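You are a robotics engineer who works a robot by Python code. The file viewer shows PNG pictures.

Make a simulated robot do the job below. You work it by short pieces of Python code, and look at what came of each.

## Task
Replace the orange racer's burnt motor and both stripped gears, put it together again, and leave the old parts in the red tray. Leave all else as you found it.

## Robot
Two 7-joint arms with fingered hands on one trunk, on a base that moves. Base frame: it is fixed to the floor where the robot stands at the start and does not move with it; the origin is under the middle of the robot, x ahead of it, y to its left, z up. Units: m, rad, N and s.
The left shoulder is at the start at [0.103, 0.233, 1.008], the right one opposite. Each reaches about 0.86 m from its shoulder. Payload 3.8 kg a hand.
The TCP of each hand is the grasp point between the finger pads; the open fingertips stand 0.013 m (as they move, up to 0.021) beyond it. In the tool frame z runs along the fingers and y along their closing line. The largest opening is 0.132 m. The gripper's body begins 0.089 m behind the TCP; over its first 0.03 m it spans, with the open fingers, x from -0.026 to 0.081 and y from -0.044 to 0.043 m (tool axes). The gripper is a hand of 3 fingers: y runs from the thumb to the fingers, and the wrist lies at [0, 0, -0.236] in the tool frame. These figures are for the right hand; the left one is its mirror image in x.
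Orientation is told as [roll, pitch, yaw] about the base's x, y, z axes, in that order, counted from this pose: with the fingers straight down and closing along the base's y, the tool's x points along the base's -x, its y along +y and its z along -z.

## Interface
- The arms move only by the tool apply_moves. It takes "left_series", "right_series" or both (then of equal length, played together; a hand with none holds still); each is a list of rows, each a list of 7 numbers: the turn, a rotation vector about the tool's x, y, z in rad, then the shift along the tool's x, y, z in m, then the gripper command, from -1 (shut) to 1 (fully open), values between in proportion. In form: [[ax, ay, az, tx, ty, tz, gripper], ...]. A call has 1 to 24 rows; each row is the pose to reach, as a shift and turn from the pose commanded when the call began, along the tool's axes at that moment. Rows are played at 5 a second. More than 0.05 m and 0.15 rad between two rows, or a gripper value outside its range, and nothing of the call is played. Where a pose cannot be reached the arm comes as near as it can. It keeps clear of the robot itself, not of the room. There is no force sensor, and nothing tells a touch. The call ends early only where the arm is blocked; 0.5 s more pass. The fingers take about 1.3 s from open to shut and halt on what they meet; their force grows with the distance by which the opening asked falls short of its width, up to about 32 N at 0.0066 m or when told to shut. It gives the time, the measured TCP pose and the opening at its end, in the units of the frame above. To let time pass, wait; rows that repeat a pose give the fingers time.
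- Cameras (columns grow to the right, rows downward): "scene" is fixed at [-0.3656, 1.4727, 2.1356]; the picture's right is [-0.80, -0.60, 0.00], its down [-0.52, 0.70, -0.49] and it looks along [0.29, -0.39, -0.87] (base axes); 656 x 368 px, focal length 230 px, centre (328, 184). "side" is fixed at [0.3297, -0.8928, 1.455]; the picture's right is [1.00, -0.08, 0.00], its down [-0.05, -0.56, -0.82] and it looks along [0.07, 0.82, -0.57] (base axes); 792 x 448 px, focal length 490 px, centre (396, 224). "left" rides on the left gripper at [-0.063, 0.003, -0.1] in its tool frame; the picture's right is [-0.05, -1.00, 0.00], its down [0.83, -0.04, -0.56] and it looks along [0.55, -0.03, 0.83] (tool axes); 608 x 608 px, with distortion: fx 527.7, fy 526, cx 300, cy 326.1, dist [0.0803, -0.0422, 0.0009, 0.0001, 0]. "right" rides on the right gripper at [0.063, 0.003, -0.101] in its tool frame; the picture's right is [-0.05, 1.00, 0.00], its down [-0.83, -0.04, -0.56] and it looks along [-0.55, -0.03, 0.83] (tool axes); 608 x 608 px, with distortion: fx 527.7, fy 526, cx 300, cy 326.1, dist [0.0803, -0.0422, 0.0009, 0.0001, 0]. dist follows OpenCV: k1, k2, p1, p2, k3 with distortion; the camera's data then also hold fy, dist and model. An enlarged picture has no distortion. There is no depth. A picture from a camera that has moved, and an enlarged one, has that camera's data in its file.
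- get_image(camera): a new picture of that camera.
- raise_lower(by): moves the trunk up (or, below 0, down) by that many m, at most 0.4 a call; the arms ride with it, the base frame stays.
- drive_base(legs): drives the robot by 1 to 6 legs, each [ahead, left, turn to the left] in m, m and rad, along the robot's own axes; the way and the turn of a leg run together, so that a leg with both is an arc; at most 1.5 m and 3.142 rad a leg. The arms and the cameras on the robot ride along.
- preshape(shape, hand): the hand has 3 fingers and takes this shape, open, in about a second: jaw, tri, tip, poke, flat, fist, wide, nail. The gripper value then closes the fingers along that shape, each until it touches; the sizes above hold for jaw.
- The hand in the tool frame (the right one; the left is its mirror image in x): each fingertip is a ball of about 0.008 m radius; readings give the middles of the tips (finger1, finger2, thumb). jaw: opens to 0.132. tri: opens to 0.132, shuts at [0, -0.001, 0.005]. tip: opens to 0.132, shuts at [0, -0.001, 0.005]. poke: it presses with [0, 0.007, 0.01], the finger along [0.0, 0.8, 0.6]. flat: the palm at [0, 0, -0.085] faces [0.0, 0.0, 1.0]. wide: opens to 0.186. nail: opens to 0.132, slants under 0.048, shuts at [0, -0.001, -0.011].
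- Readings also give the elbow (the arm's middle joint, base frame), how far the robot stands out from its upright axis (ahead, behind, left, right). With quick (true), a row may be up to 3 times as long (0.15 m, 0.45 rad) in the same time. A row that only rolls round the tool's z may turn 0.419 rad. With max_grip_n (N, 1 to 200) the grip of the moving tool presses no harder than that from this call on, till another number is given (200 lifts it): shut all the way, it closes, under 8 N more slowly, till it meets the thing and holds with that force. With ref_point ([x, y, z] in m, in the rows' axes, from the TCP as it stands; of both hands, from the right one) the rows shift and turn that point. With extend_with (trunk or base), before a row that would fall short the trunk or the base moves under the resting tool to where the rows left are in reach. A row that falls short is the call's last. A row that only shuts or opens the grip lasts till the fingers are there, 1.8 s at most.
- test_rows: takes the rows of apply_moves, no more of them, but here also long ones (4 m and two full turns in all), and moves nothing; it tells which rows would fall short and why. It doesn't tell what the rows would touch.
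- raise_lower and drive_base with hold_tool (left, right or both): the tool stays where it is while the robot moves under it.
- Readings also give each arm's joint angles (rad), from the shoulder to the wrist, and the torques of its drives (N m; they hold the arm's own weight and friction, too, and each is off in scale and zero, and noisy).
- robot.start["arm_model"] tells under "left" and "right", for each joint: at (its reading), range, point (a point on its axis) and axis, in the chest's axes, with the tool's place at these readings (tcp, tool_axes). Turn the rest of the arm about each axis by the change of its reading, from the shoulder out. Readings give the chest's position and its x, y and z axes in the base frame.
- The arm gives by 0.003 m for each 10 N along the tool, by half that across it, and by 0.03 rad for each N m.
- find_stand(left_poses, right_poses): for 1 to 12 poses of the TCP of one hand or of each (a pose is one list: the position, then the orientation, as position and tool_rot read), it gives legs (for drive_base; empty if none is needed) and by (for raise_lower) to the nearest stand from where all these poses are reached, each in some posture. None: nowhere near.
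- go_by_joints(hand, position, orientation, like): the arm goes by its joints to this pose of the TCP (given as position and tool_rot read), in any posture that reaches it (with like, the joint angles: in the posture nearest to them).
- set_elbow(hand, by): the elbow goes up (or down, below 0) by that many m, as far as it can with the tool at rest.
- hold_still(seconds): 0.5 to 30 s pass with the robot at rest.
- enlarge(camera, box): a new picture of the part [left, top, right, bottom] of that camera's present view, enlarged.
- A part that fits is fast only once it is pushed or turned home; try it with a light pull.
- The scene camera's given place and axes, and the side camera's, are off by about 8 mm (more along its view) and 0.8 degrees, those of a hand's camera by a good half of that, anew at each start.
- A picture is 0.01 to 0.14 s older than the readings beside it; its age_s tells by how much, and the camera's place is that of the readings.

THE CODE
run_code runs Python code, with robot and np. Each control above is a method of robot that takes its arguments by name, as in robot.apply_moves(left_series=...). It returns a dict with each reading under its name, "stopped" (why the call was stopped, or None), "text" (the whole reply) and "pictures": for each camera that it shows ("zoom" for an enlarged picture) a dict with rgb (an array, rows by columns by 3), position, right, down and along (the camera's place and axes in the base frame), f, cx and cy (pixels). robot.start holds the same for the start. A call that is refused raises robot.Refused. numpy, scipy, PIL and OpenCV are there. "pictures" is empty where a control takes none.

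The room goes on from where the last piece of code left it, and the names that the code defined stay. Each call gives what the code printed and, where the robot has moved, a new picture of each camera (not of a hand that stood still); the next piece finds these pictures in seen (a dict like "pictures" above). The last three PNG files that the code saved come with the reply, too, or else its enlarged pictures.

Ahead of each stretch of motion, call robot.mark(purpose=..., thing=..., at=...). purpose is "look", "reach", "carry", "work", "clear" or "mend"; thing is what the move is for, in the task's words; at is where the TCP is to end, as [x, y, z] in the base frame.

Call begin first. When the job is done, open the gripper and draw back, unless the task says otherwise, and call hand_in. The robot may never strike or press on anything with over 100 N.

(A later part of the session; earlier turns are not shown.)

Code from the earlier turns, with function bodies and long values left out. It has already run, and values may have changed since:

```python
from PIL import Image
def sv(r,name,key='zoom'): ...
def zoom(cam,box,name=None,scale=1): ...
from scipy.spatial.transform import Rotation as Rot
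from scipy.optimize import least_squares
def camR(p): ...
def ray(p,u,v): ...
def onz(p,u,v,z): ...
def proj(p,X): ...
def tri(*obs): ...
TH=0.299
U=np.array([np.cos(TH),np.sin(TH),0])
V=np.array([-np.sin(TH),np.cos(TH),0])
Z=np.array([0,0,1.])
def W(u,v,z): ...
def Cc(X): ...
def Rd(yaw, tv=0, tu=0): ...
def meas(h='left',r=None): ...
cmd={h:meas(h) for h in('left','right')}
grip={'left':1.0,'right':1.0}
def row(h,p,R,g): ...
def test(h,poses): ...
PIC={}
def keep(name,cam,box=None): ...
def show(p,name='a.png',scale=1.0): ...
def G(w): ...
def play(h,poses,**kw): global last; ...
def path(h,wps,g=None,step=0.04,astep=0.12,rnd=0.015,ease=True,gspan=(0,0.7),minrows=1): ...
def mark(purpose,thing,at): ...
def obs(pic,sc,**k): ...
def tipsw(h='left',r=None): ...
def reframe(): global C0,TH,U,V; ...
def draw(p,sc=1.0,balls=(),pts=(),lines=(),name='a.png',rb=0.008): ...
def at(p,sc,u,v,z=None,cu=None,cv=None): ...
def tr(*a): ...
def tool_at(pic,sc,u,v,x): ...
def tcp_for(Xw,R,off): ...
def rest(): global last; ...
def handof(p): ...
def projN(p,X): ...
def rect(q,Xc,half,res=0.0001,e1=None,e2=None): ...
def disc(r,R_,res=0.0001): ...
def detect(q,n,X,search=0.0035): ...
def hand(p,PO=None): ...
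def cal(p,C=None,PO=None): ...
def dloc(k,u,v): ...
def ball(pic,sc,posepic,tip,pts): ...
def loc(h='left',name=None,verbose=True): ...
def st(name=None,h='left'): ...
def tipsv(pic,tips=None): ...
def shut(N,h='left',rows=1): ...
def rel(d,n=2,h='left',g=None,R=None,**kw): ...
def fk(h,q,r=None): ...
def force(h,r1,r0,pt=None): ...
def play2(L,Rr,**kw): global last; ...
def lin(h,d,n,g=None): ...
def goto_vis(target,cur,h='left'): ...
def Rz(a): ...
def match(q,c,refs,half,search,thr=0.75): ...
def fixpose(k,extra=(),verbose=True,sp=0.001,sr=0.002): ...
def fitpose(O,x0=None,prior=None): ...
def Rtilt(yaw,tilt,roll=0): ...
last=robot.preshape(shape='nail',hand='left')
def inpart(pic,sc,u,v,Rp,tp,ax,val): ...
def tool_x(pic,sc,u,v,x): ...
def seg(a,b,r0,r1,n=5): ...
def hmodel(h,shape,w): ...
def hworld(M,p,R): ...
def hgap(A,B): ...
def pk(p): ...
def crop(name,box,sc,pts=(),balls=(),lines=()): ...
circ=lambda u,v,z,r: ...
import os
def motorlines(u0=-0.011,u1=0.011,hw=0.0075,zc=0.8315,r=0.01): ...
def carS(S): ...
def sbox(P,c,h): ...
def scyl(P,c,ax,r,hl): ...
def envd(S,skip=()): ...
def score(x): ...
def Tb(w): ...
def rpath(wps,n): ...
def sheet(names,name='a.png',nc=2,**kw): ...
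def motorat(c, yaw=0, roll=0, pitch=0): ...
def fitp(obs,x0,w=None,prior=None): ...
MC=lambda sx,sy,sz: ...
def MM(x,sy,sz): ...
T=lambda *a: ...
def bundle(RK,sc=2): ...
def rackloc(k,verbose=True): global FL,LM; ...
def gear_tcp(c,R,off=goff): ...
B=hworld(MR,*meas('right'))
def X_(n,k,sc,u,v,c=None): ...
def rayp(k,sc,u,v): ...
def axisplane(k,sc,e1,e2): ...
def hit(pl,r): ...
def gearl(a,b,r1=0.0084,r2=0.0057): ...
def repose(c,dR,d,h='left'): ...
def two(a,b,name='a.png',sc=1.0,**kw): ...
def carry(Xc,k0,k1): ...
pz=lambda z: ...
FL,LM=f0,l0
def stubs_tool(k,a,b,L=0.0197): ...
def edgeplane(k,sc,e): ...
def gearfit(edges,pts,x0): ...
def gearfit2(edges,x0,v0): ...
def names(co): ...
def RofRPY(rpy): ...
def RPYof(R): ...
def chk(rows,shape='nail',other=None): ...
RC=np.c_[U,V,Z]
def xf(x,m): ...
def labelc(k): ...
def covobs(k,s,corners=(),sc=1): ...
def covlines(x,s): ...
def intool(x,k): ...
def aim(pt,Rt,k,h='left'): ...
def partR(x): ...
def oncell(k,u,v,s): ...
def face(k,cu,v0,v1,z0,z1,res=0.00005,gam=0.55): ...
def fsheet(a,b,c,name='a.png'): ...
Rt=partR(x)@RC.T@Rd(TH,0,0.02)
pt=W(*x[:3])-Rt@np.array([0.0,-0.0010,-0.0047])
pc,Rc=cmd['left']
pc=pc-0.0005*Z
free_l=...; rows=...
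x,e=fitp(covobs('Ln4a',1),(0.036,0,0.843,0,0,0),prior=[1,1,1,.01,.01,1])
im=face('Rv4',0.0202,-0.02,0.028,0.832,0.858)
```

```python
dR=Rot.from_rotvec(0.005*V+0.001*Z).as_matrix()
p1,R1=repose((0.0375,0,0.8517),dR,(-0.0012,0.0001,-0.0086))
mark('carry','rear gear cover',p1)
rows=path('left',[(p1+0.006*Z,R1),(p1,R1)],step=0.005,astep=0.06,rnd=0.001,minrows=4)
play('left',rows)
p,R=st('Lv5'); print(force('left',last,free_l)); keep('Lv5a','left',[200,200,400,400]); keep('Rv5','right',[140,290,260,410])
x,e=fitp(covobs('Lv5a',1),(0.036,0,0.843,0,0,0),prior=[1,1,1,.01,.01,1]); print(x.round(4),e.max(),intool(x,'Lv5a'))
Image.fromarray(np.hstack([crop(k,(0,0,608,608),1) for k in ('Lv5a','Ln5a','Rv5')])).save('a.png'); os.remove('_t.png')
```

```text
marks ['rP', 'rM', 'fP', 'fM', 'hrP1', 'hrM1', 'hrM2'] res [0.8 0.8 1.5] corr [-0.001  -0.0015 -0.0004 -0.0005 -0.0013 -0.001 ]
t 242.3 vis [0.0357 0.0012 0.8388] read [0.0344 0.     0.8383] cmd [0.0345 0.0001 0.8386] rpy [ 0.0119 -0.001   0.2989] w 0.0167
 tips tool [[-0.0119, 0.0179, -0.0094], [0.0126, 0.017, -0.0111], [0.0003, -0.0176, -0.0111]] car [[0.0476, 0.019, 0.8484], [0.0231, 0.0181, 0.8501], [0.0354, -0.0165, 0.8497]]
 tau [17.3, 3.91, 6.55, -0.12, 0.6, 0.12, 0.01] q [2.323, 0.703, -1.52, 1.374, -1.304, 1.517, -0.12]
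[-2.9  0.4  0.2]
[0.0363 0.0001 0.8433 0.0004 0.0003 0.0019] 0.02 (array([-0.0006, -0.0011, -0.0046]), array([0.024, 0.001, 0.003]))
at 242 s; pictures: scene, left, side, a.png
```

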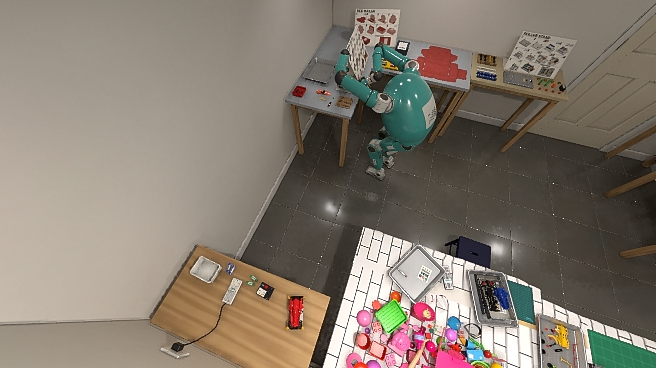

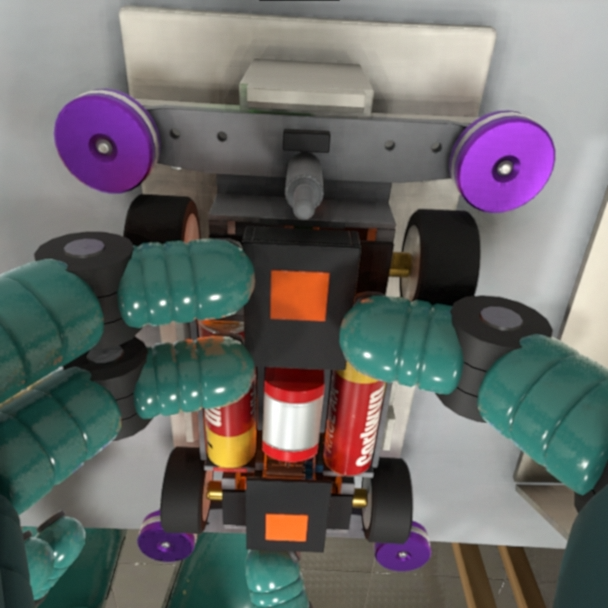

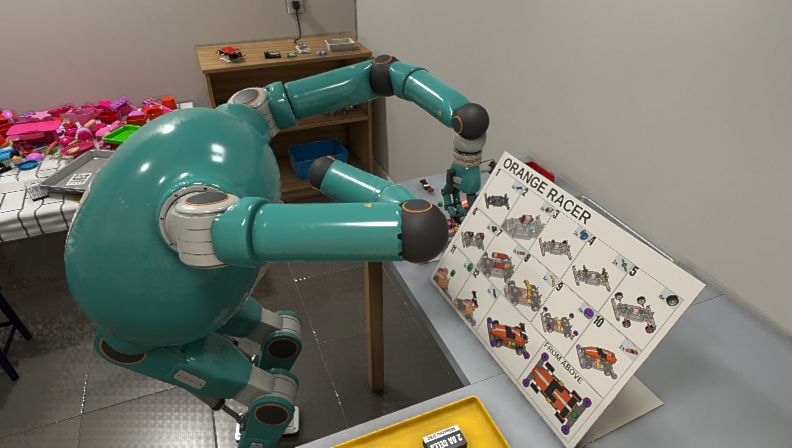

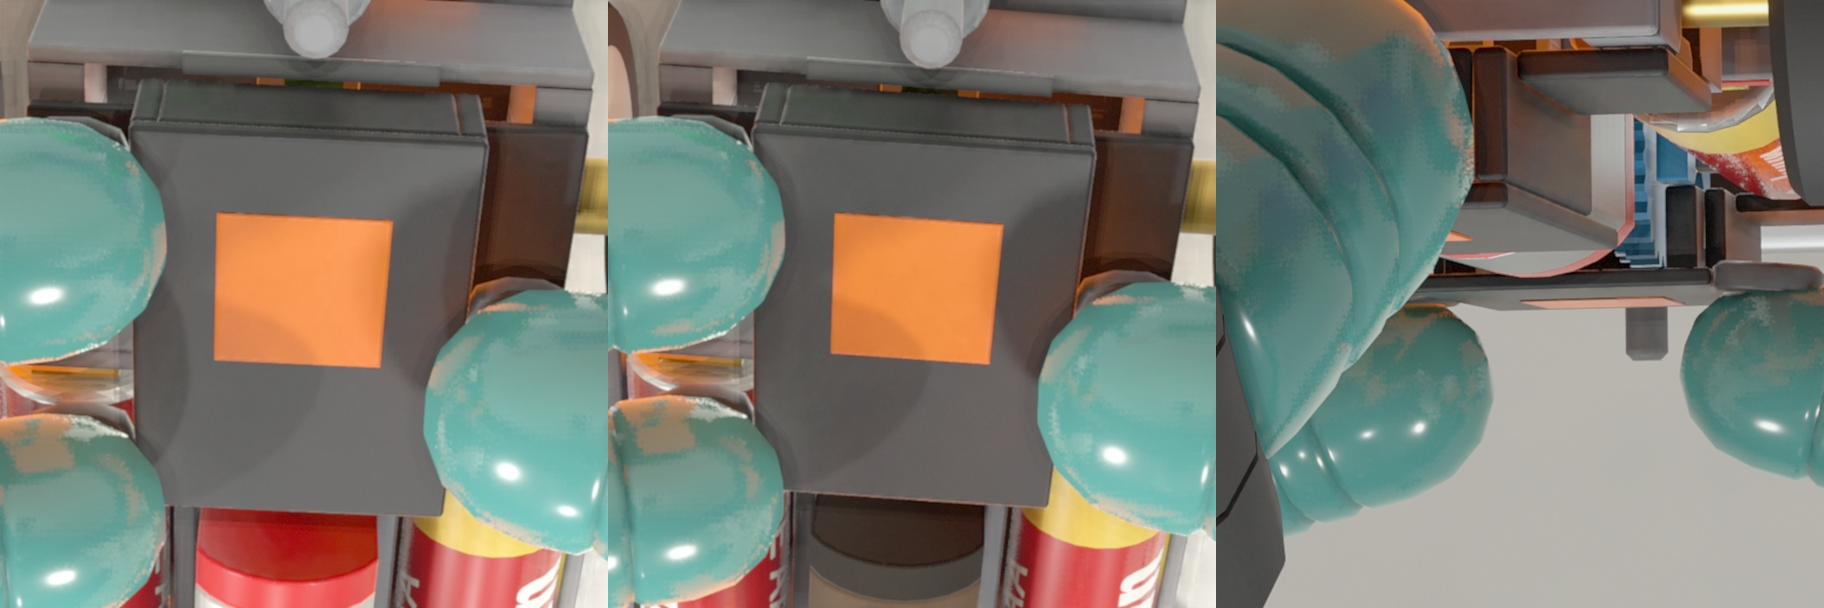

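```python
pa0,Ra0=cmd['left']; free_l=dict(last)
mark('work','rear gear cover',pa0-0.0045*Z)
play('left',[(pa0-d*Z,Ra0,grip['left']) for d in (0.001,0.003,0.0045)])
p,R=st('Lv6'); print(force('left',last,free_l)); keep('Lv6a','left',[200,200,400,400]); keep('Rv6','right',[140,290,260,410])
x,e=fitp(covobs('Lv6a',1),(0.036,0,0.843,0,0,0),prior=[1,1,1,.01,.01,1]); print(x.round(4),e.max(),intool(x,'Lv6a'))
if x[2]<0.8436 and abs(x[0]-0.0363)<0.0006:
    mark('work','rear gear cover',pa0+0.0012*Z)
    play('left',[(pa0+d*Z,Ra0,grip['left']) for d in (-0.002,0.0003,0.0012)])
    p,R=st('Lv7'); print(force('left',last,free_l)); keep('Lv7a','left',[200,200,400,400]); keep('Rv7','right',[140,290,260,410])
    x,e=fitp(covobs('Lv7a',1),(0.036,0,0.843,0,0,0),prior=[1,1,1,.01,.01,1]); print(x.round(4),e.max(),intool(x,'Lv7a'))
    sheet(['Lv5a','Lv6a','Lv7a','Rv5','Rv6','Rv7'],nc=3)
```

```text
marks ['rP', 'rM', 'fP', 'fM', 'hrP1', 'hrM1'] res [0.8 1.1 1.4] corr [-0.0002 -0.0011 -0.0001 -0.0011 -0.0008 -0.0008]
t 243.1 vis [0.0356 0.0011 0.8384] read [0.0345 0.     0.838 ] cmd [0.0345 0.0001 0.8341] rpy [ 0.011  -0.0029  0.2985] w 0.0168
 tips tool [[-0.0116, 0.0169, -0.011], [0.0126, 0.017, -0.0111], [0.0003, -0.0176, -0.0111]] car [[0.0472, 0.0179, 0.8496], [0.023, 0.018, 0.8497], [0.0352, -0.0166, 0.8493]]
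 tau [13.05, 2.75, 4.05, 0.08, 0.44, -0.31, 0.03] q [2.321, 0.705, -1.52, 1.375, -1.307, 1.513, -0.119]
[ 1.  -1.6 -8.8]
[0.0362 0.     0.8432 0.0002 0.0004 0.001 ] 0.02 (array([-0.0007, -0.001 , -0.0048]), array([0.024, 0.003, 0.003]))
 marks ['rP', 'rM', 'fP', 'fM', 'hrP1', 'hrM1', 'hrM2'] res [0.8 0.9 1.3] corr [-0.0026 -0.0008 -0.0004 -0.0007 -0.0015 -0.0011]
t 244.1 vis [0.0356 0.0012 0.8388] read [0.0343 0.0001 0.8388] cmd [0.0345 0.0001 0.8398] rpy [0.0139 0.0023 0.2981] w 0.0166
 tips tool [[-0.0124, 0.0166, -0.01], [0.0126, 0.017, -0.0111], [0.0003, -0.0176, -0.0111]] car [[0.0481, 0.0176, 0.849], [0.0231, 0.0181, 0.8502], [0.0353, -0.0166, 0.8497]]
 tau [18.16, 4.41, 6.35, -0.32, 0.64, 0.3, -0.02] q [2.323, 0.705, -1.518, 1.374, -1.306, 1.518, -0.12]
[-0.2  0.8  1.3]
[0.0363 0.     0.8434 0.0005 0.0003 0.0013] 0.02 (array([-0.0007, -0.0011, -0.0045]), array([ 0.022, -0.002,  0.003]))
at 244 s; pictures: scene, side, a.png
```

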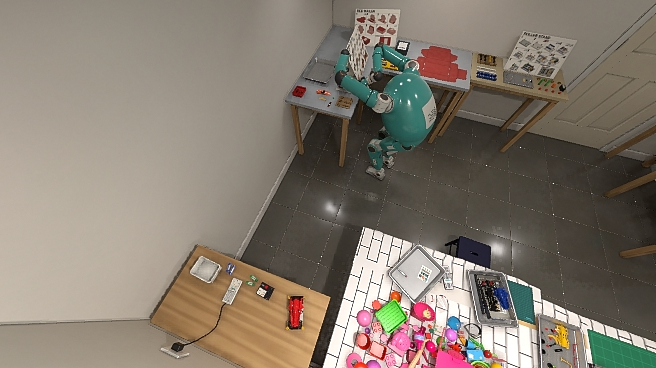

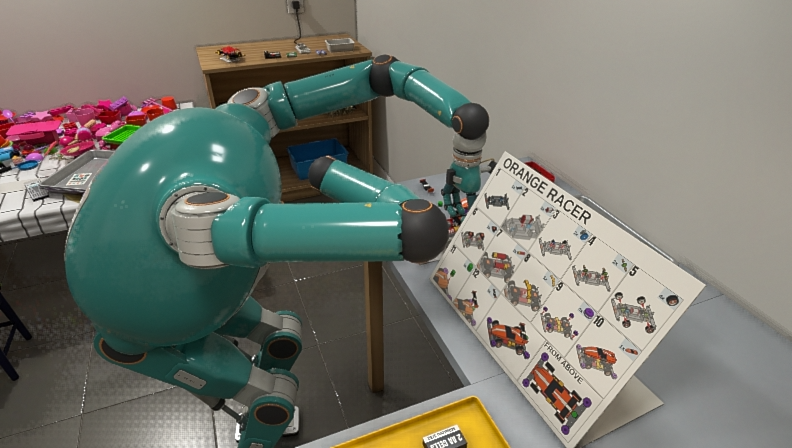

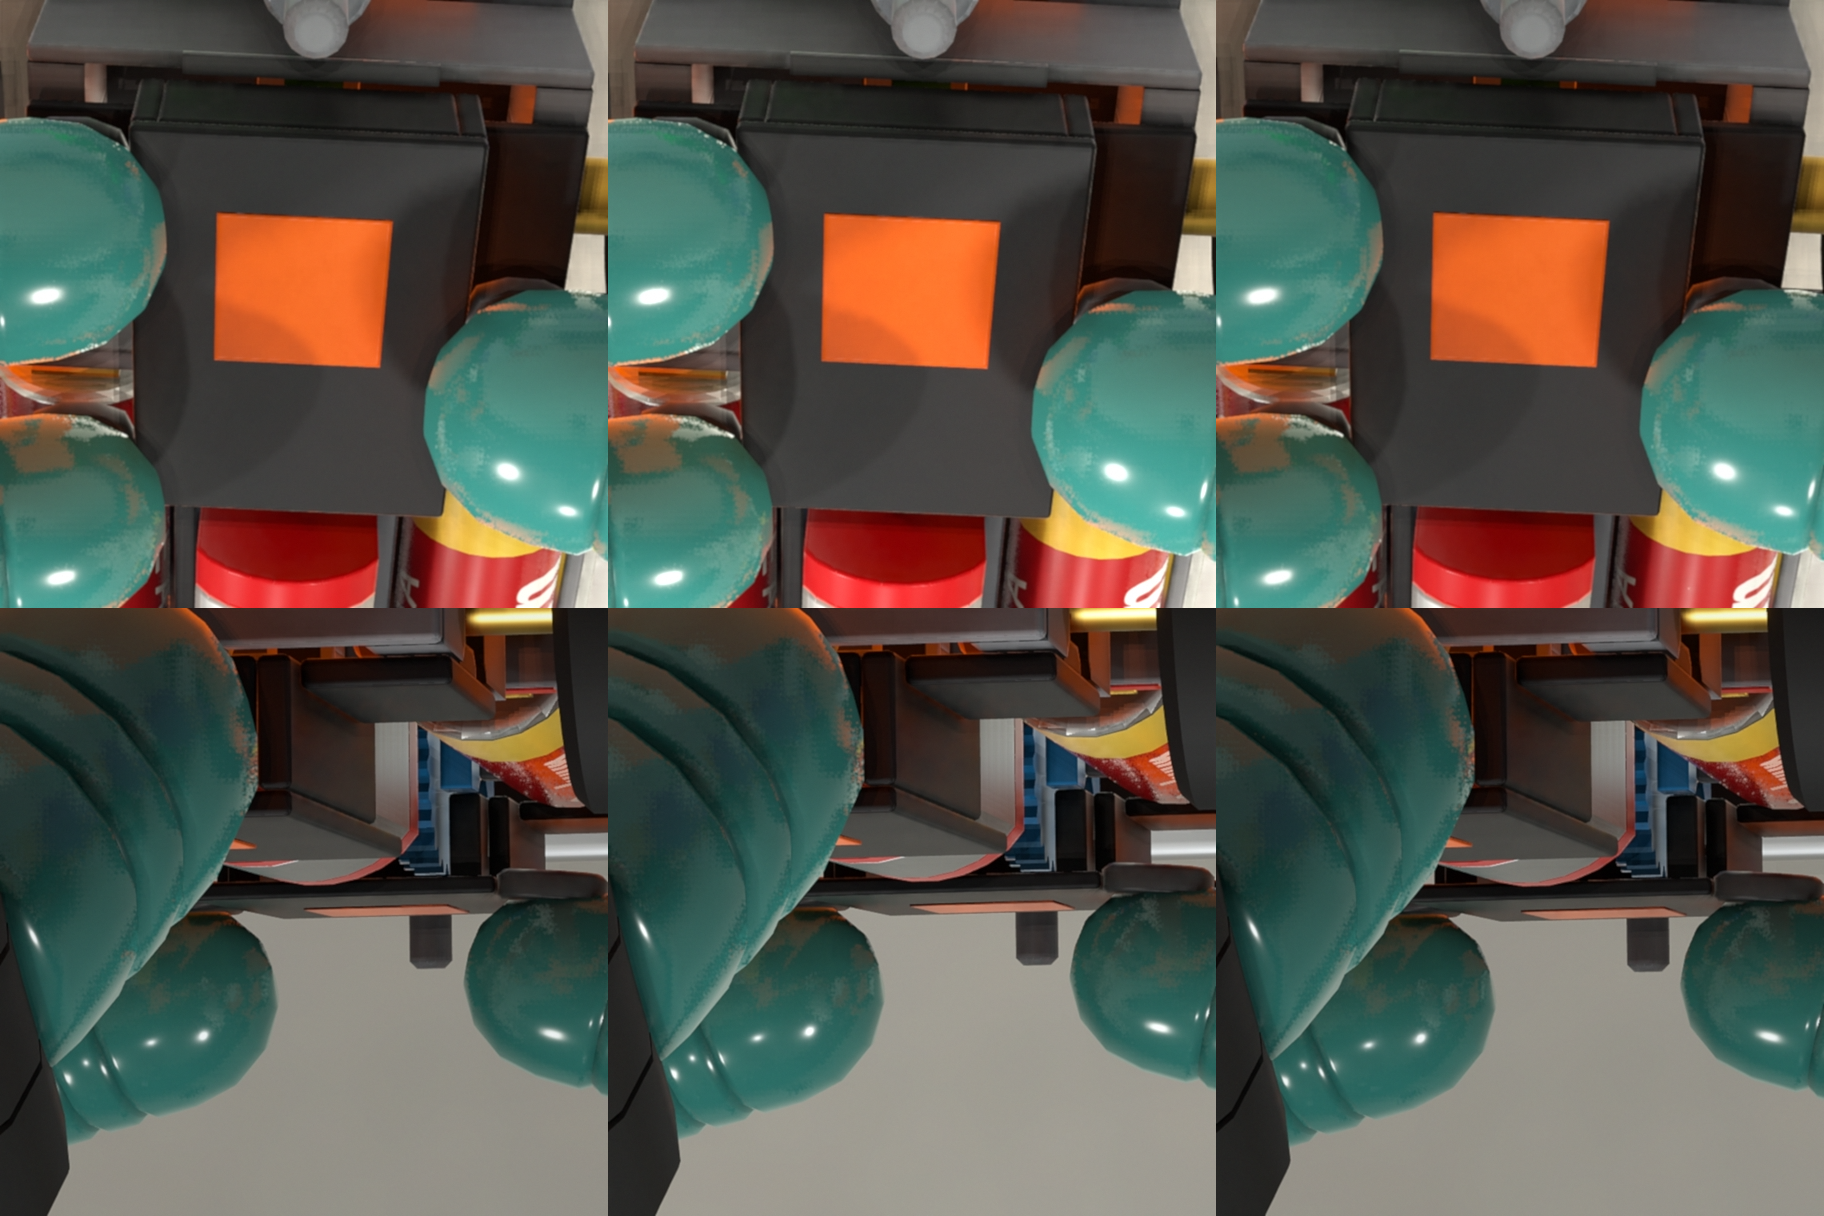

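```python
mark('work','rear gear cover',pa0+0.0024*Z)
play('left',[(pa0+0.0024*Z,Ra0,grip['left'])])
p,R=st('Lv8'); print(force('left',last,free_l)); keep('Lv8a','left',[200,200,400,400]); keep('Rv8','right',[140,290,260,410])
x,e=fitp(covobs('Lv8a',1),(0.036,0,0.843,0,0,0),prior=[1,1,1,.01,.01,1]); print(x.round(4),e.max(),intool(x,'Lv8a'))
sheet(['Lv7a','Lv8a','Rv7','Rv8'],nc=2)
```

```text
marks ['rP', 'rM', 'fP', 'fM', 'hrP1', 'hrM1', 'hrP2', 'hrM2'] res [0.7 0.7 0.8] corr [-0.0126 -0.0011  0.0006  0.0001 -0.0045 -0.0003]
t 244.6 vis [0.0356 0.0012 0.8389] read [ 0.0355 -0.0006  0.8392] cmd [0.0345 0.0001 0.841 ] rpy [0.013  0.0126 0.2978] w 0.0165
 tips tool [[-0.0124, 0.0166, -0.01], [0.0126, 0.017, -0.0111], [0.0003, -0.0176, -0.0111]] car [[0.0481, 0.0176, 0.8489], [0.0232, 0.0181, 0.8504], [0.0354, -0.0166, 0.8498]]
 tau [18.22, 4.72, 6.35, -0.73, 0.54, 0.28, 0.08] q [2.325, 0.705, -1.518, 1.374, -1.304, 1.52, -0.12]
[0.4 0.8 1.6]
[0.0363 0.     0.8434 0.0004 0.0005 0.0008] 0.02 (array([-0.0007, -0.0011, -0.0045]), array([ 0.022, -0.012,  0.003]))
at 245 s; pictures: scene, side, a.png
```

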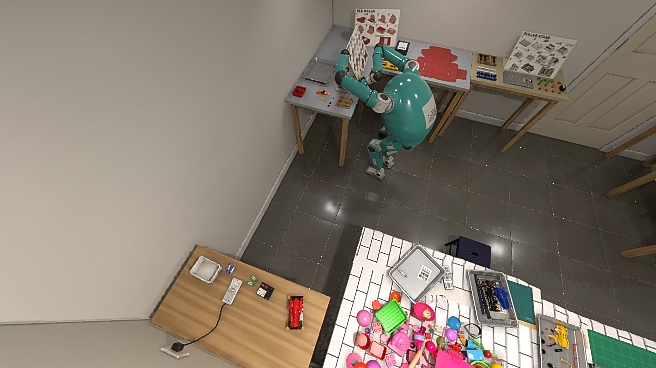

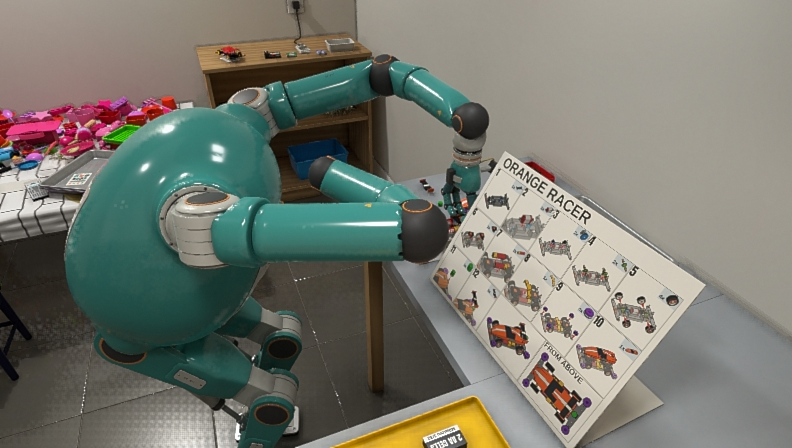

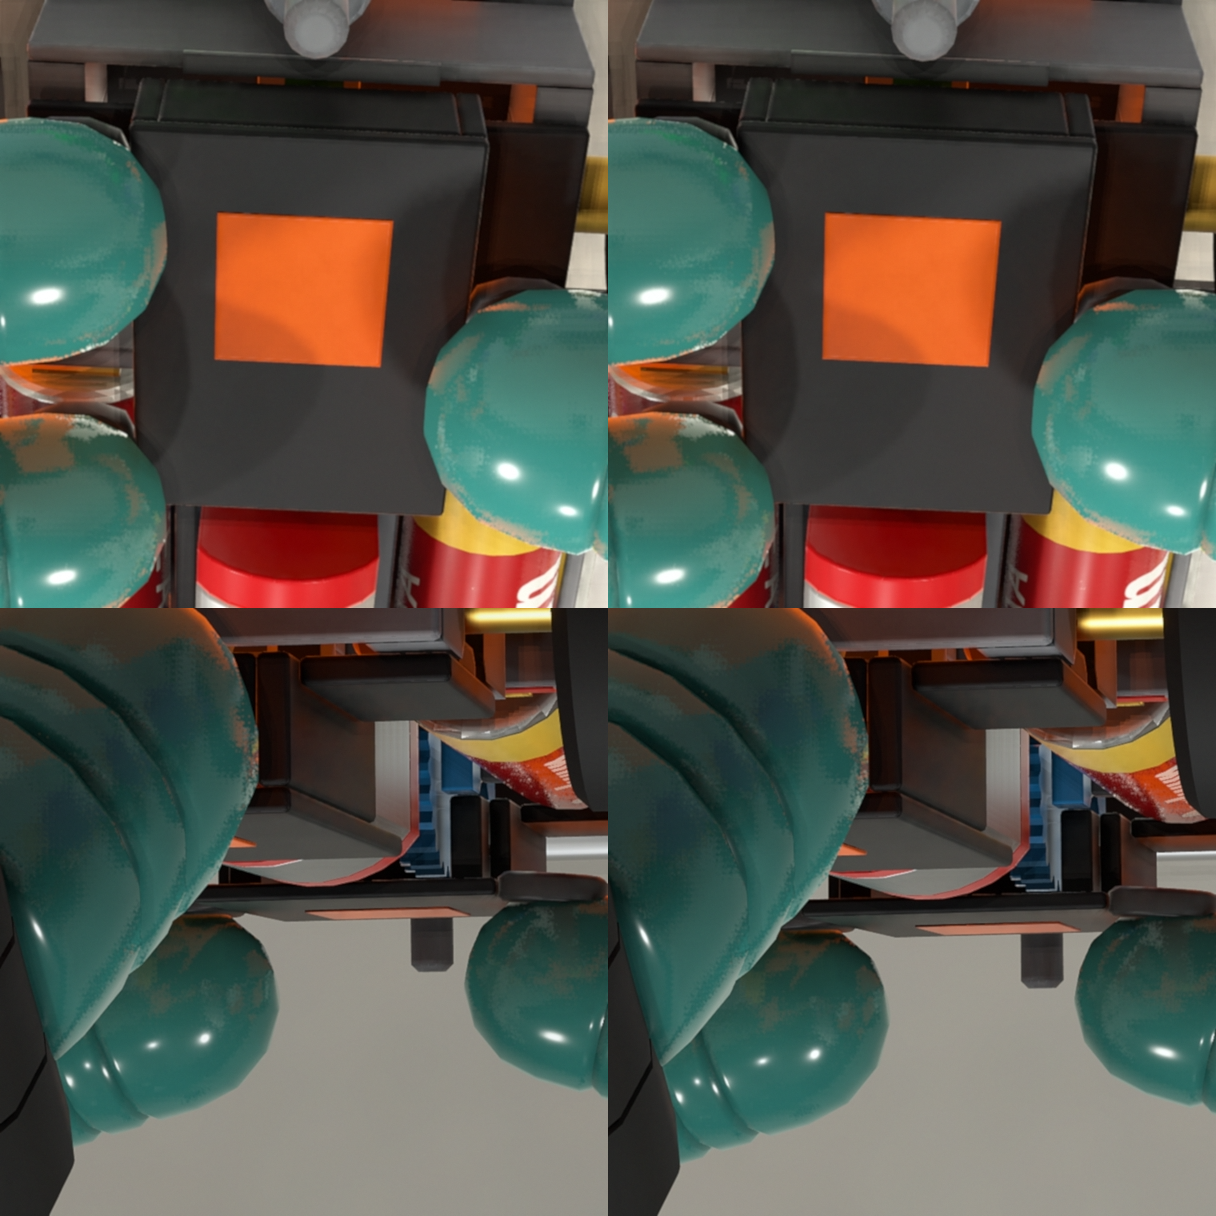

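```python
a_,b_,c_,d_=0.0078,0.0097,0.006,0.0287
CM=[(a_,-b_,0),(-a_,-b_,0),(-a_,b_,0),(a_,b_,0),(c_,-d_,-0.006),(-c_,-d_,-0.006),(c_,-d_,-0.0164),(-c_,-d_,-0.0164),(c_,d_,-0.006),(-c_,d_,-0.006)]
P1=[(214,325),(391,330),(367,486),(201,480),(251,108),(386,111),(241,41),(369,45),(203,565),(315,568)]
P2=[(241,343),(434,349),(404,509),(226,504),(279,108),(428,111),(267,30),(405,35),(225,583),(345,586)]
for k,P in (('Lv1c',P1),('Lv2c',P2)):
    xc,e=fitp([(k,1,*p,m) for p,m in zip(P,CM)],(0.147,0.2035,0.797,0,0,np.pi/2)); print(xc.round(4),e)
ax=np.array([-0.361,0.933,0]); Rcl=Rd(TH+0.2)@Rot.from_rotvec(ax*0.2).as_matrix(); OC=np.array([-0.006,-0.0008,-0.0052])
ps=W(0,0,0.844)-Rcl@OC; print(Cc(ps),RPYof(Rcl))
for t in ([-0.012,0.015,-0.011],[0.012,0.0125,-0.011],[0,-0.015,-0.011],[0.0075,0.0075,-0.002],[0.0165,0.0075,-0.002],[-0.0075,0.0095,-0.002],[-0.0165,0.0095,-0.002],[-0.0045,-0.0105,-0.002],[0.0045,-0.0105,-0.002]): print(t,Cc(ps+Rcl@np.array(t)).round(4))
S=hworld(hmodel('left','nail',0.02),ps,Rcl); print(hgap(S,B),sorted([(round(float(v.min()),4),k) for k,v in envd(S).items()])[:5])
Rq=partR(np.r_[xc[:3],0,0,xc[5]])@RC.T@Rcl; pq=W(*xc[:3])-Rq@OC; print(Cc(pq),RPYof(Rq))
print(test('left',[(W(0.05,0.05,0.88),Rd(TH+0.5)),(pq+0.03*Z,Rq),(pq,Rq),(W(0.05,0.05,0.88),Rd(TH+0.5)),(ps,Rcl)]))
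```

```text
[ 0.1509  0.2004  0.7958  0.0054 -0.0011  1.6019] [0.27 0.15 0.06 0.12 0.18 0.25 0.22 0.06 0.25 0.28]
[ 0.1518  0.2015  0.7969 -0.      0.0025  1.6045] [0.22 0.16 0.06 0.2  0.14 0.29 0.24 0.08 0.25 0.31]
[-0.0069 -0.0003  0.8401] [0.073  0.1864 0.5072]
[-0.012, 0.015, -0.011] [0.0039 0.0165 0.8497]
[0.012, 0.0125, -0.011] [-0.0187  0.0092  0.854 ]
[0, -0.015, -0.011] [-0.0019 -0.0153  0.8498]
[0.0075, 0.0075, -0.002] [-0.0152  0.0055  0.844 ]
[0.0165, 0.0075, -0.002] [-0.0239  0.0037  0.8456]
[-0.0075, 0.0095, -0.002] [-0.0012  0.0105  0.8413]
[-0.0165, 0.0095, -0.002] [0.0075 0.0123 0.8397]
[-0.0045, -0.0105, -0.002] [-0.0002 -0.0097  0.8404]
[0.0045, -0.0105, -0.002] [-0.0089 -0.0115  0.8421]
(0.0306, 0, 26) [(0.0056, 'cell-1'), (0.0058, 'motor'), (0.006, 'cell1'), (0.013, 'wall-1'), (0.0136, 'wheel-11')]
[0.1523 0.1946 0.793 ] [0.073  0.1864 2.1117]
every row is in reach
left fingertips at the last pose, as now bent (base frame): [[0.525, 0.016, 0.849], [0.505, 0.005, 0.854], [0.532, -0.02, 0.85]]
at 245 s; pictures: scene, side
```

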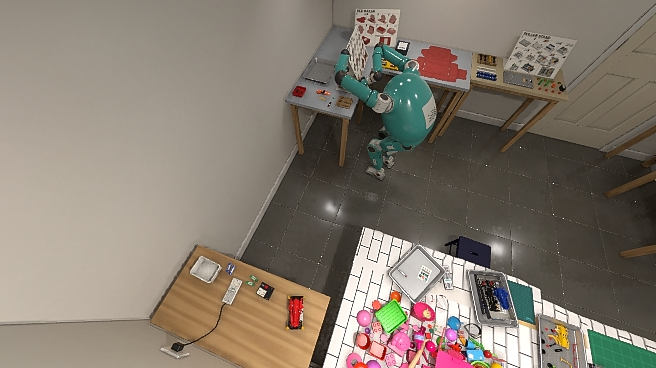

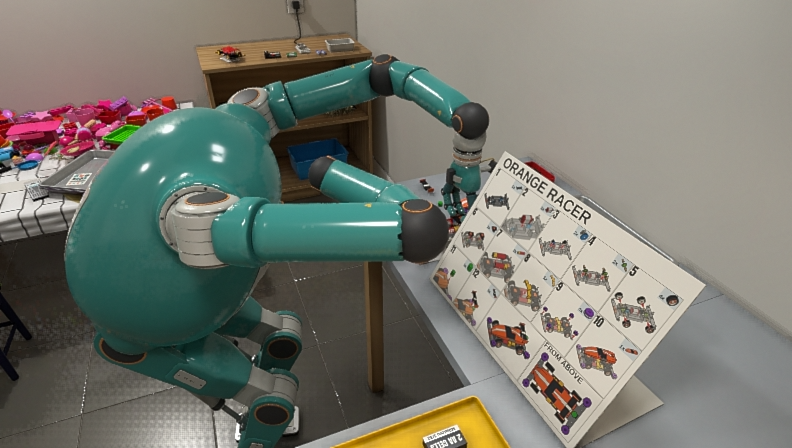

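```python
pa0,Ra0=cmd['left']; pr_=pa0-0.003*Z
mark('clear','rear gear cover',pr_)
play('left',[(pa0-0.0015*Z,Ra0,grip['left']),(pr_,Ra0,grip['left']),(pr_,Ra0,G(0.0235))]); print(last['left_grip_width'])
keep('Lv9a','left',[200,200,400,400])
if last['left_grip_width']>0.0205:
    hv=pq+0.014*Z
    rows=path('left',[(pr_+0.024*Z,None),(W(0.05,0.025,0.876),Rd(TH+0.2)),(W(0.145,0.18,0.85),Rq),(hv+0.018*Z,Rq),(hv,Rq)],g=G(0.021),step=0.036,astep=0.2,rnd=0.012,gspan=(0.3,0.7))
    chk(rows)
    mark('reach','yellow clip',hv); play('left',rows,quick=True)
    p,R=st('Ly1'); keep('Ly1a','left',[180,130,460,410]); keep('Ry1','right',[140,290,260,410])
    Image.fromarray(crop('Ly1a',(0,0,608,608),2)).save('a.png'); os.remove('_t.png'); show(PIC['Ry1'],'b.png')
```

```text
0.0224
[0.034 0.    0.843] 0.0 0.005 0.0681 [(0.0061, 'wheel1-1'), (0.0062, 'wheel11')]
[0.035 0.001 0.858] 0.0 0.015 0.0721 [(0.02, 'wheel11'), (0.0201, 'wheel1-1')]
[0.044 0.016 0.871] 0.13 0.022 0.076 [(0.0291, 'post'), (0.0337, 'wheel11')]
[0.057 0.036 0.874] 0.19 0.024 0.0799 [(0.0325, 'post'), (0.038, 'wheel11')]
[0.068 0.054 0.871] 0.19 0.021 0.0836 [(0.0402, 'post'), (0.0419, 'roller11')]
[0.079 0.072 0.868] 0.19 0.021 0.09 [(0.0436, 'roller11'), (0.0485, 'bump1')]
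[0.09  0.09  0.865] 0.19 0.021 0.0988 [(0.0551, 'roller11'), (0.058, 'bump1')]
[0.101 0.108 0.862] 0.19 0.021 0.1094 [(0.0653, 'roller11'), (0.0721, 'bump1')]
[0.112 0.126 0.859] 0.19 0.021 0.1209 [(0.0739, 'table'), (0.0784, 'roller11')]
[0.123 0.145 0.856] 0.19 0.021 0.1332 [(0.0709, 'table'), (0.0915, 'roller11')]
[0.134 0.163 0.853] 0.19 0.021 0.1471 [(0.068, 'table'), (0.1033, 'roller11')]
[0.145 0.18  0.847] 0.18 0.021 0.1615 [(0.0621, 'table'), (0.116, 'roller11')]
[0.151 0.192 0.827] 0.0 0.024 0.1684 [(0.0418, 'table'), (0.125, 'roller11')]
[0.152 0.195 0.812] 0.0 0.015 0.1688 [(0.0271, 'table'), (0.1253, 'roller11')]
[0.152 0.195 0.807] 0.0 0.005 0.1685 [(0.0219, 'table'), (0.1246, 'roller11')]
 no landmarks
t 249.4 vis [0.1523 0.195  0.8073] read [0.1531 0.1942 0.8069] cmd [0.1523 0.1946 0.807 ] rpy [0.0721 0.1801 2.1109] w 0.0221
 tips tool [[-0.0116, 0.0196, -0.0094], [0.0117, 0.0189, -0.0109], [0.0, -0.0198, -0.0121]] car [[0.1308, 0.2035, 0.8158], [0.1369, 0.1817, 0.8214], [0.1718, 0.2018, 0.8177]]
 tau [15.74, 4.17, 5.67, -1.54, -0.02, -0.03, -0.08] q [2.194, 1.229, -1.641, 1.421, -1.173, 1.281, 1.133]
at 249 s; pictures: scene, left, side, a.png, b.png
```

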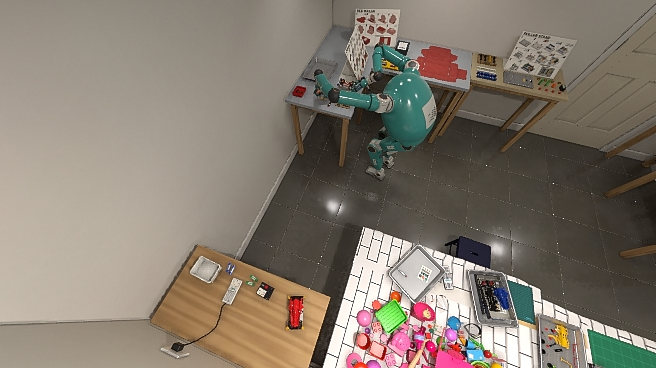

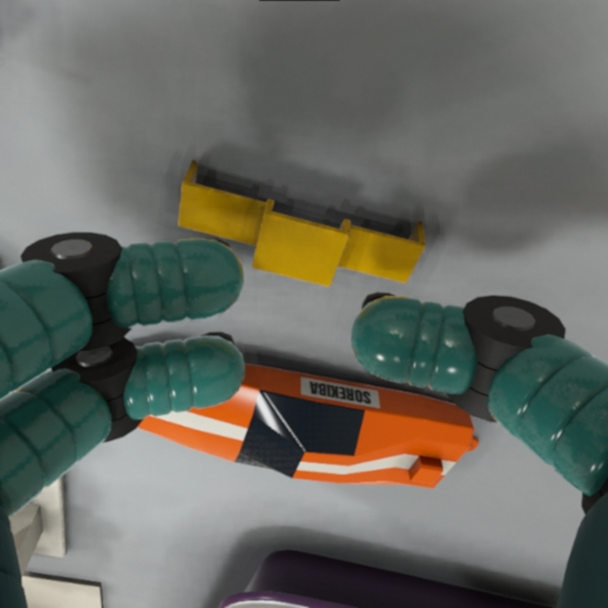

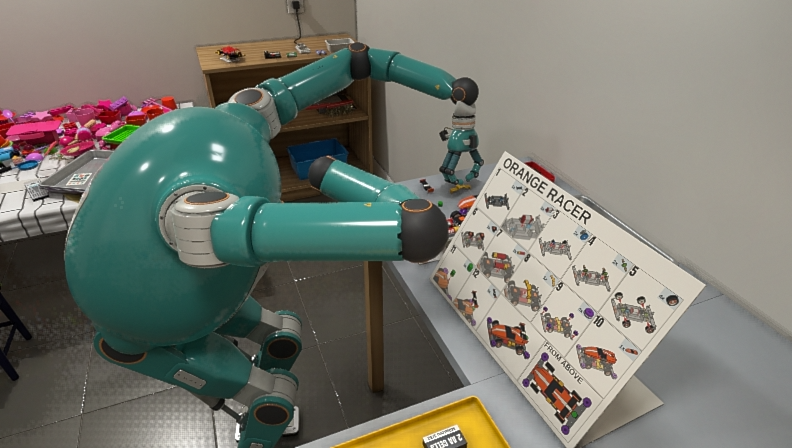

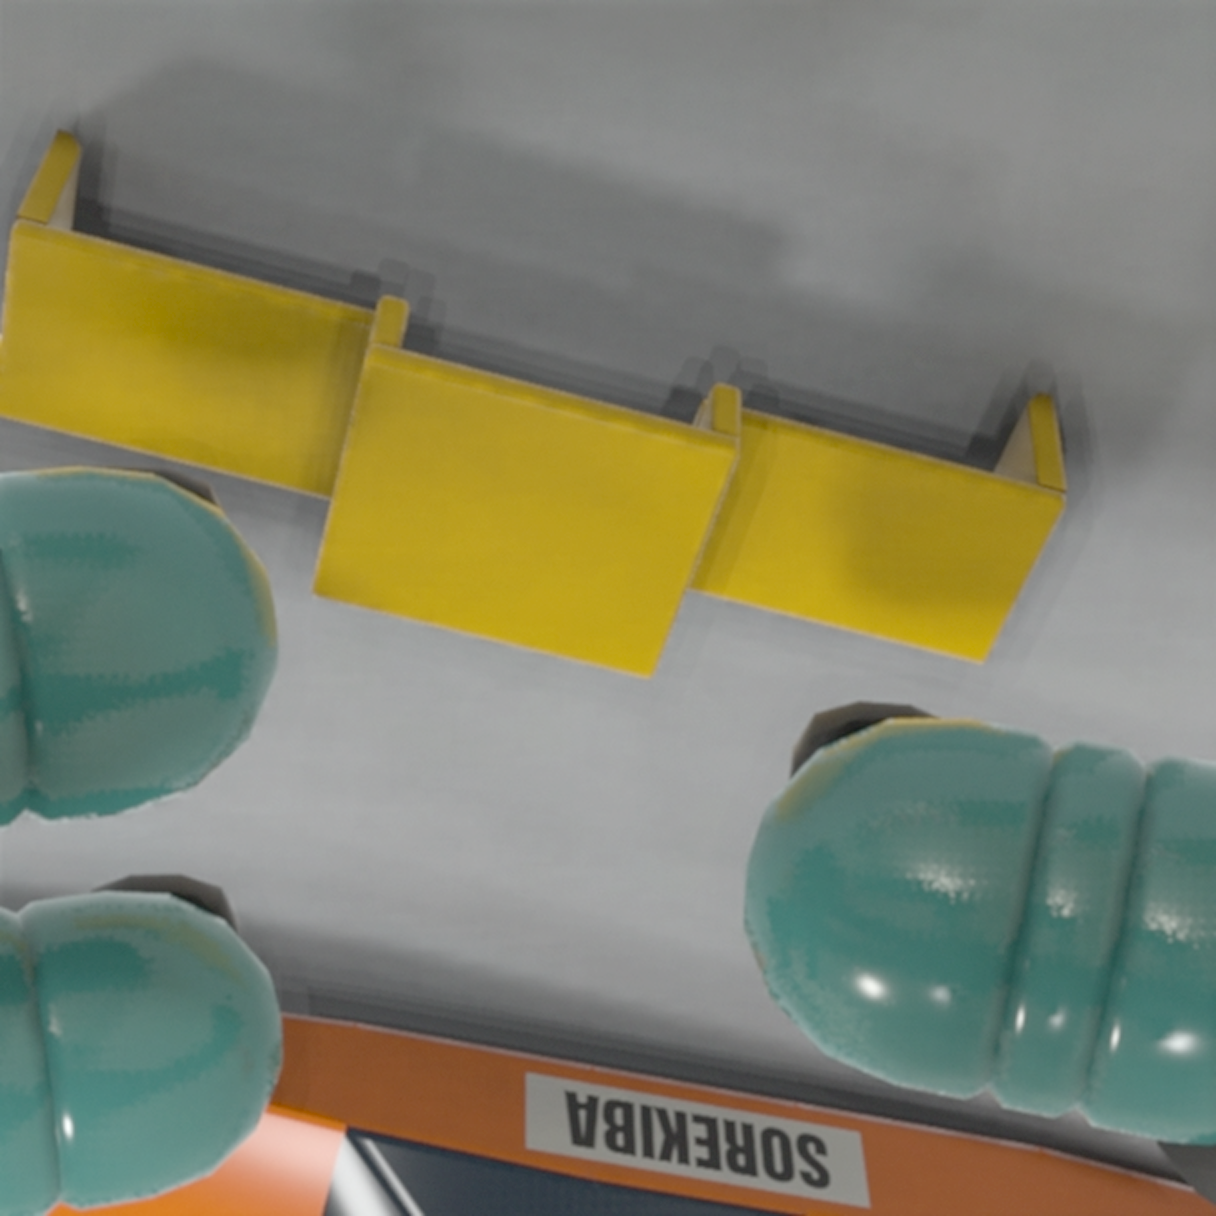

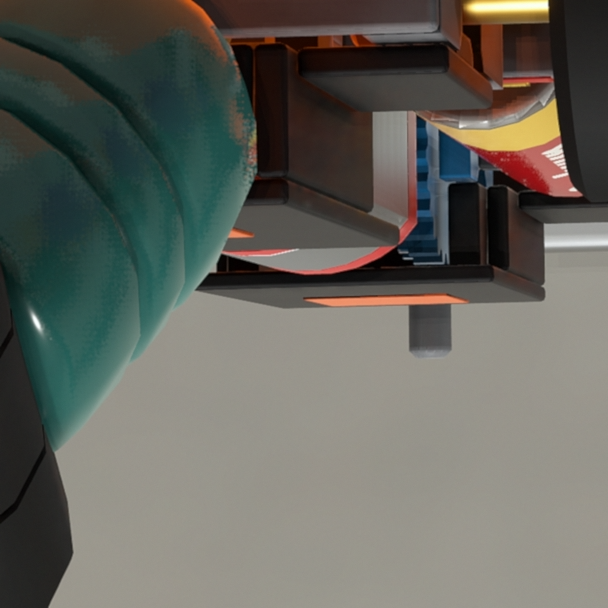

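```python
def clipm(D):
    a,b,c,d,h1,h2=D; M={}
    for su,nu in((1,'P'),(-1,'M')):
        for sv,nv in((1,'P'),(-1,'M')):
            M['t'+nu+nv]=(su*a,sv*b,0); M['w'+nu+nv]=(su*c,sv*d,-h1); M['l'+nu+nv]=(su*c,sv*d,-h2)
    return M
nm=['tPM','tMM','tMP','tPP','wPM','wMM','lPM','lMM','wPP','wMP']
CO={'Lv1c':(1,dict(zip(nm,P1))),'Lv2c':(1,dict(zip(nm,P2))),'Ly1a':(2,dict(tPP=(368,362),tPM=(735,452),tMM=(650,677),tMP=(314,593),wPP=(15,235),wPM=(1063,503),wMM=(984,662),lPP=(58,130),lPM=(1052,393)))}
def rs(v):
    M=clipm(v[:6]); r=[]
    for i,(k,(sc,P)) in enumerate(CO.items()):
        x=np.r_[v[6+4*i:9+4*i],0,0,v[9+4*i]]
        for n,uv in P.items(): r+=list((proj(cal(k),xf(x,M[n]))+.5)-(np.array(uv)+.5)/sc)
    return np.r_[r,(v[3]-0.0287)/0.00003]
s=least_squares(rs,np.r_[a_,b_,c_,d_,0.006,0.0164,[0.1515,0.201,0.7965,1.6]*3],x_scale=0.001); print(s.x[:6].round(4),s.x[6:].reshape(3,4).round(4),np.abs(rs(s.x)).max().round(1))
CLM=clipm(s.x[:6]); xc=np.r_[s.x[14:17],0,0,s.x[17]]
def cliplines(x,M=None):
    M=M or CLM; L=[['tPP','tPM','tMM','tMP','tPP'],['wPP','wPM','wMM','wMP','wPP'],['wPP','lPP','lMP','wMP'],['wPM','lPM','lMM','wMM']]
    return [list(xf(x,[M[n] for n in l])) for l in L]
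draw('Ly1a',1.5,lines=cliplines(xc))
```

```text
[0.0077 0.0096 0.0058 0.0287 0.0062 0.0164] [[0.1515 0.2006 0.7966 1.6033]
 [0.1521 0.2016 0.7973 1.6045]
 [0.1508 0.202  0.7976 1.605 ]] 3.2
at 249 s; pictures: a.png
```

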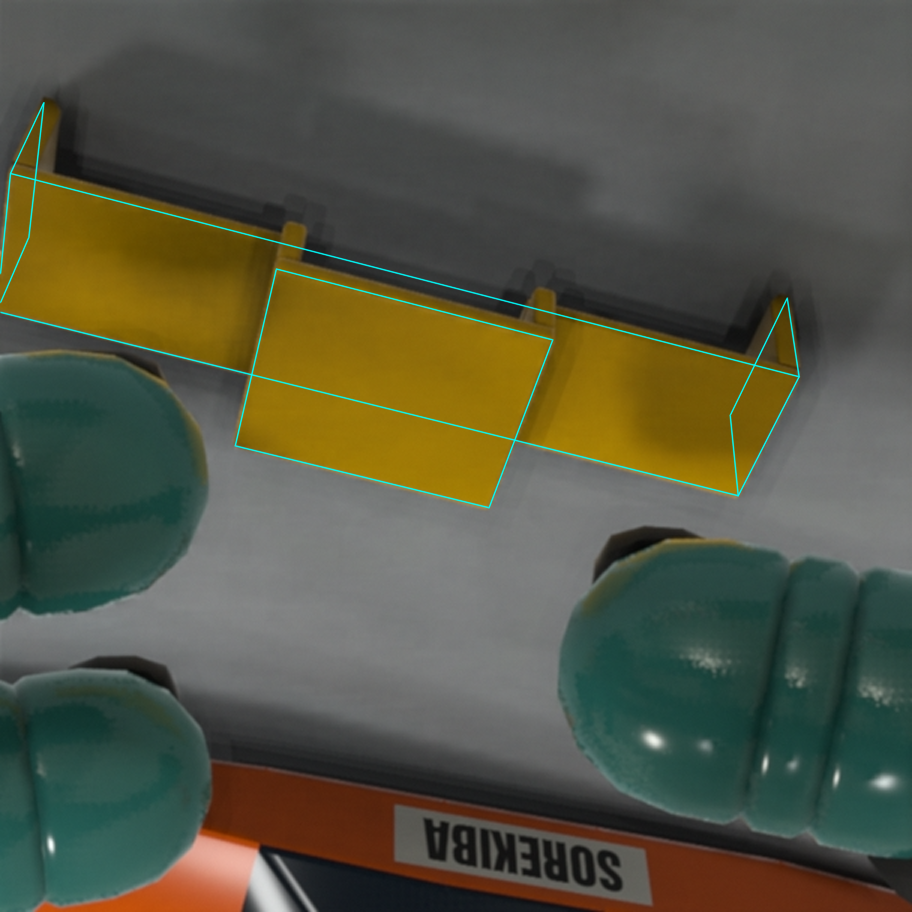

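```python
Rcl=Rot.from_rotvec(U*0.012).as_matrix()@Rd(TH+0.22)@Rot.from_rotvec(ax*0.2).as_matrix()
Rq=partR(xc)@RC.T@Rcl; pq=W(*xc[:3])-Rq@OC
pc,Rc=aim(pq,Rq,'Ly1'); print(Cc(pq),Cc(pc))
mark('reach','yellow clip',pc)
rows=path('left',[(pc+0.006*Z,Rc),(pc,Rc)],step=0.007,astep=0.08,rnd=0.002)
play('left',rows)
p,R=st('Ly2'); keep('Ly2a','left',[160,130,460,430])
xp=np.r_[carry(xc[:3],'Ly1','Ly1'),xc[3:]]
Image.fromarray(crop('Ly2a',(0,0,608,608),2,lines=cliplines(xp))).save('a.png'); os.remove('_t.png')
```

```text
[0.1514 0.195  0.7937] [0.1514 0.1946 0.7934]
 no landmarks
t 250.3 vis [0.1511 0.1953 0.7937] read [0.1504 0.1942 0.7933] cmd [0.1514 0.1946 0.7934] rpy [0.0857 0.1905 2.1343] w 0.0221
 tips tool [[-0.0116, 0.0196, -0.0094], [0.0117, 0.0189, -0.0109], [0.0, -0.0198, -0.0121]] car [[0.1296, 0.2034, 0.8023], [0.1362, 0.1818, 0.8081], [0.1707, 0.2026, 0.8038]]
 tau [14.82, 4.73, 5.95, -1.1, 0.03, -0.17, 0.0] q [2.166, 1.23, -1.641, 1.428, -1.171, 1.25, 1.148]
at 250 s; pictures: scene, left, side, a.png
```

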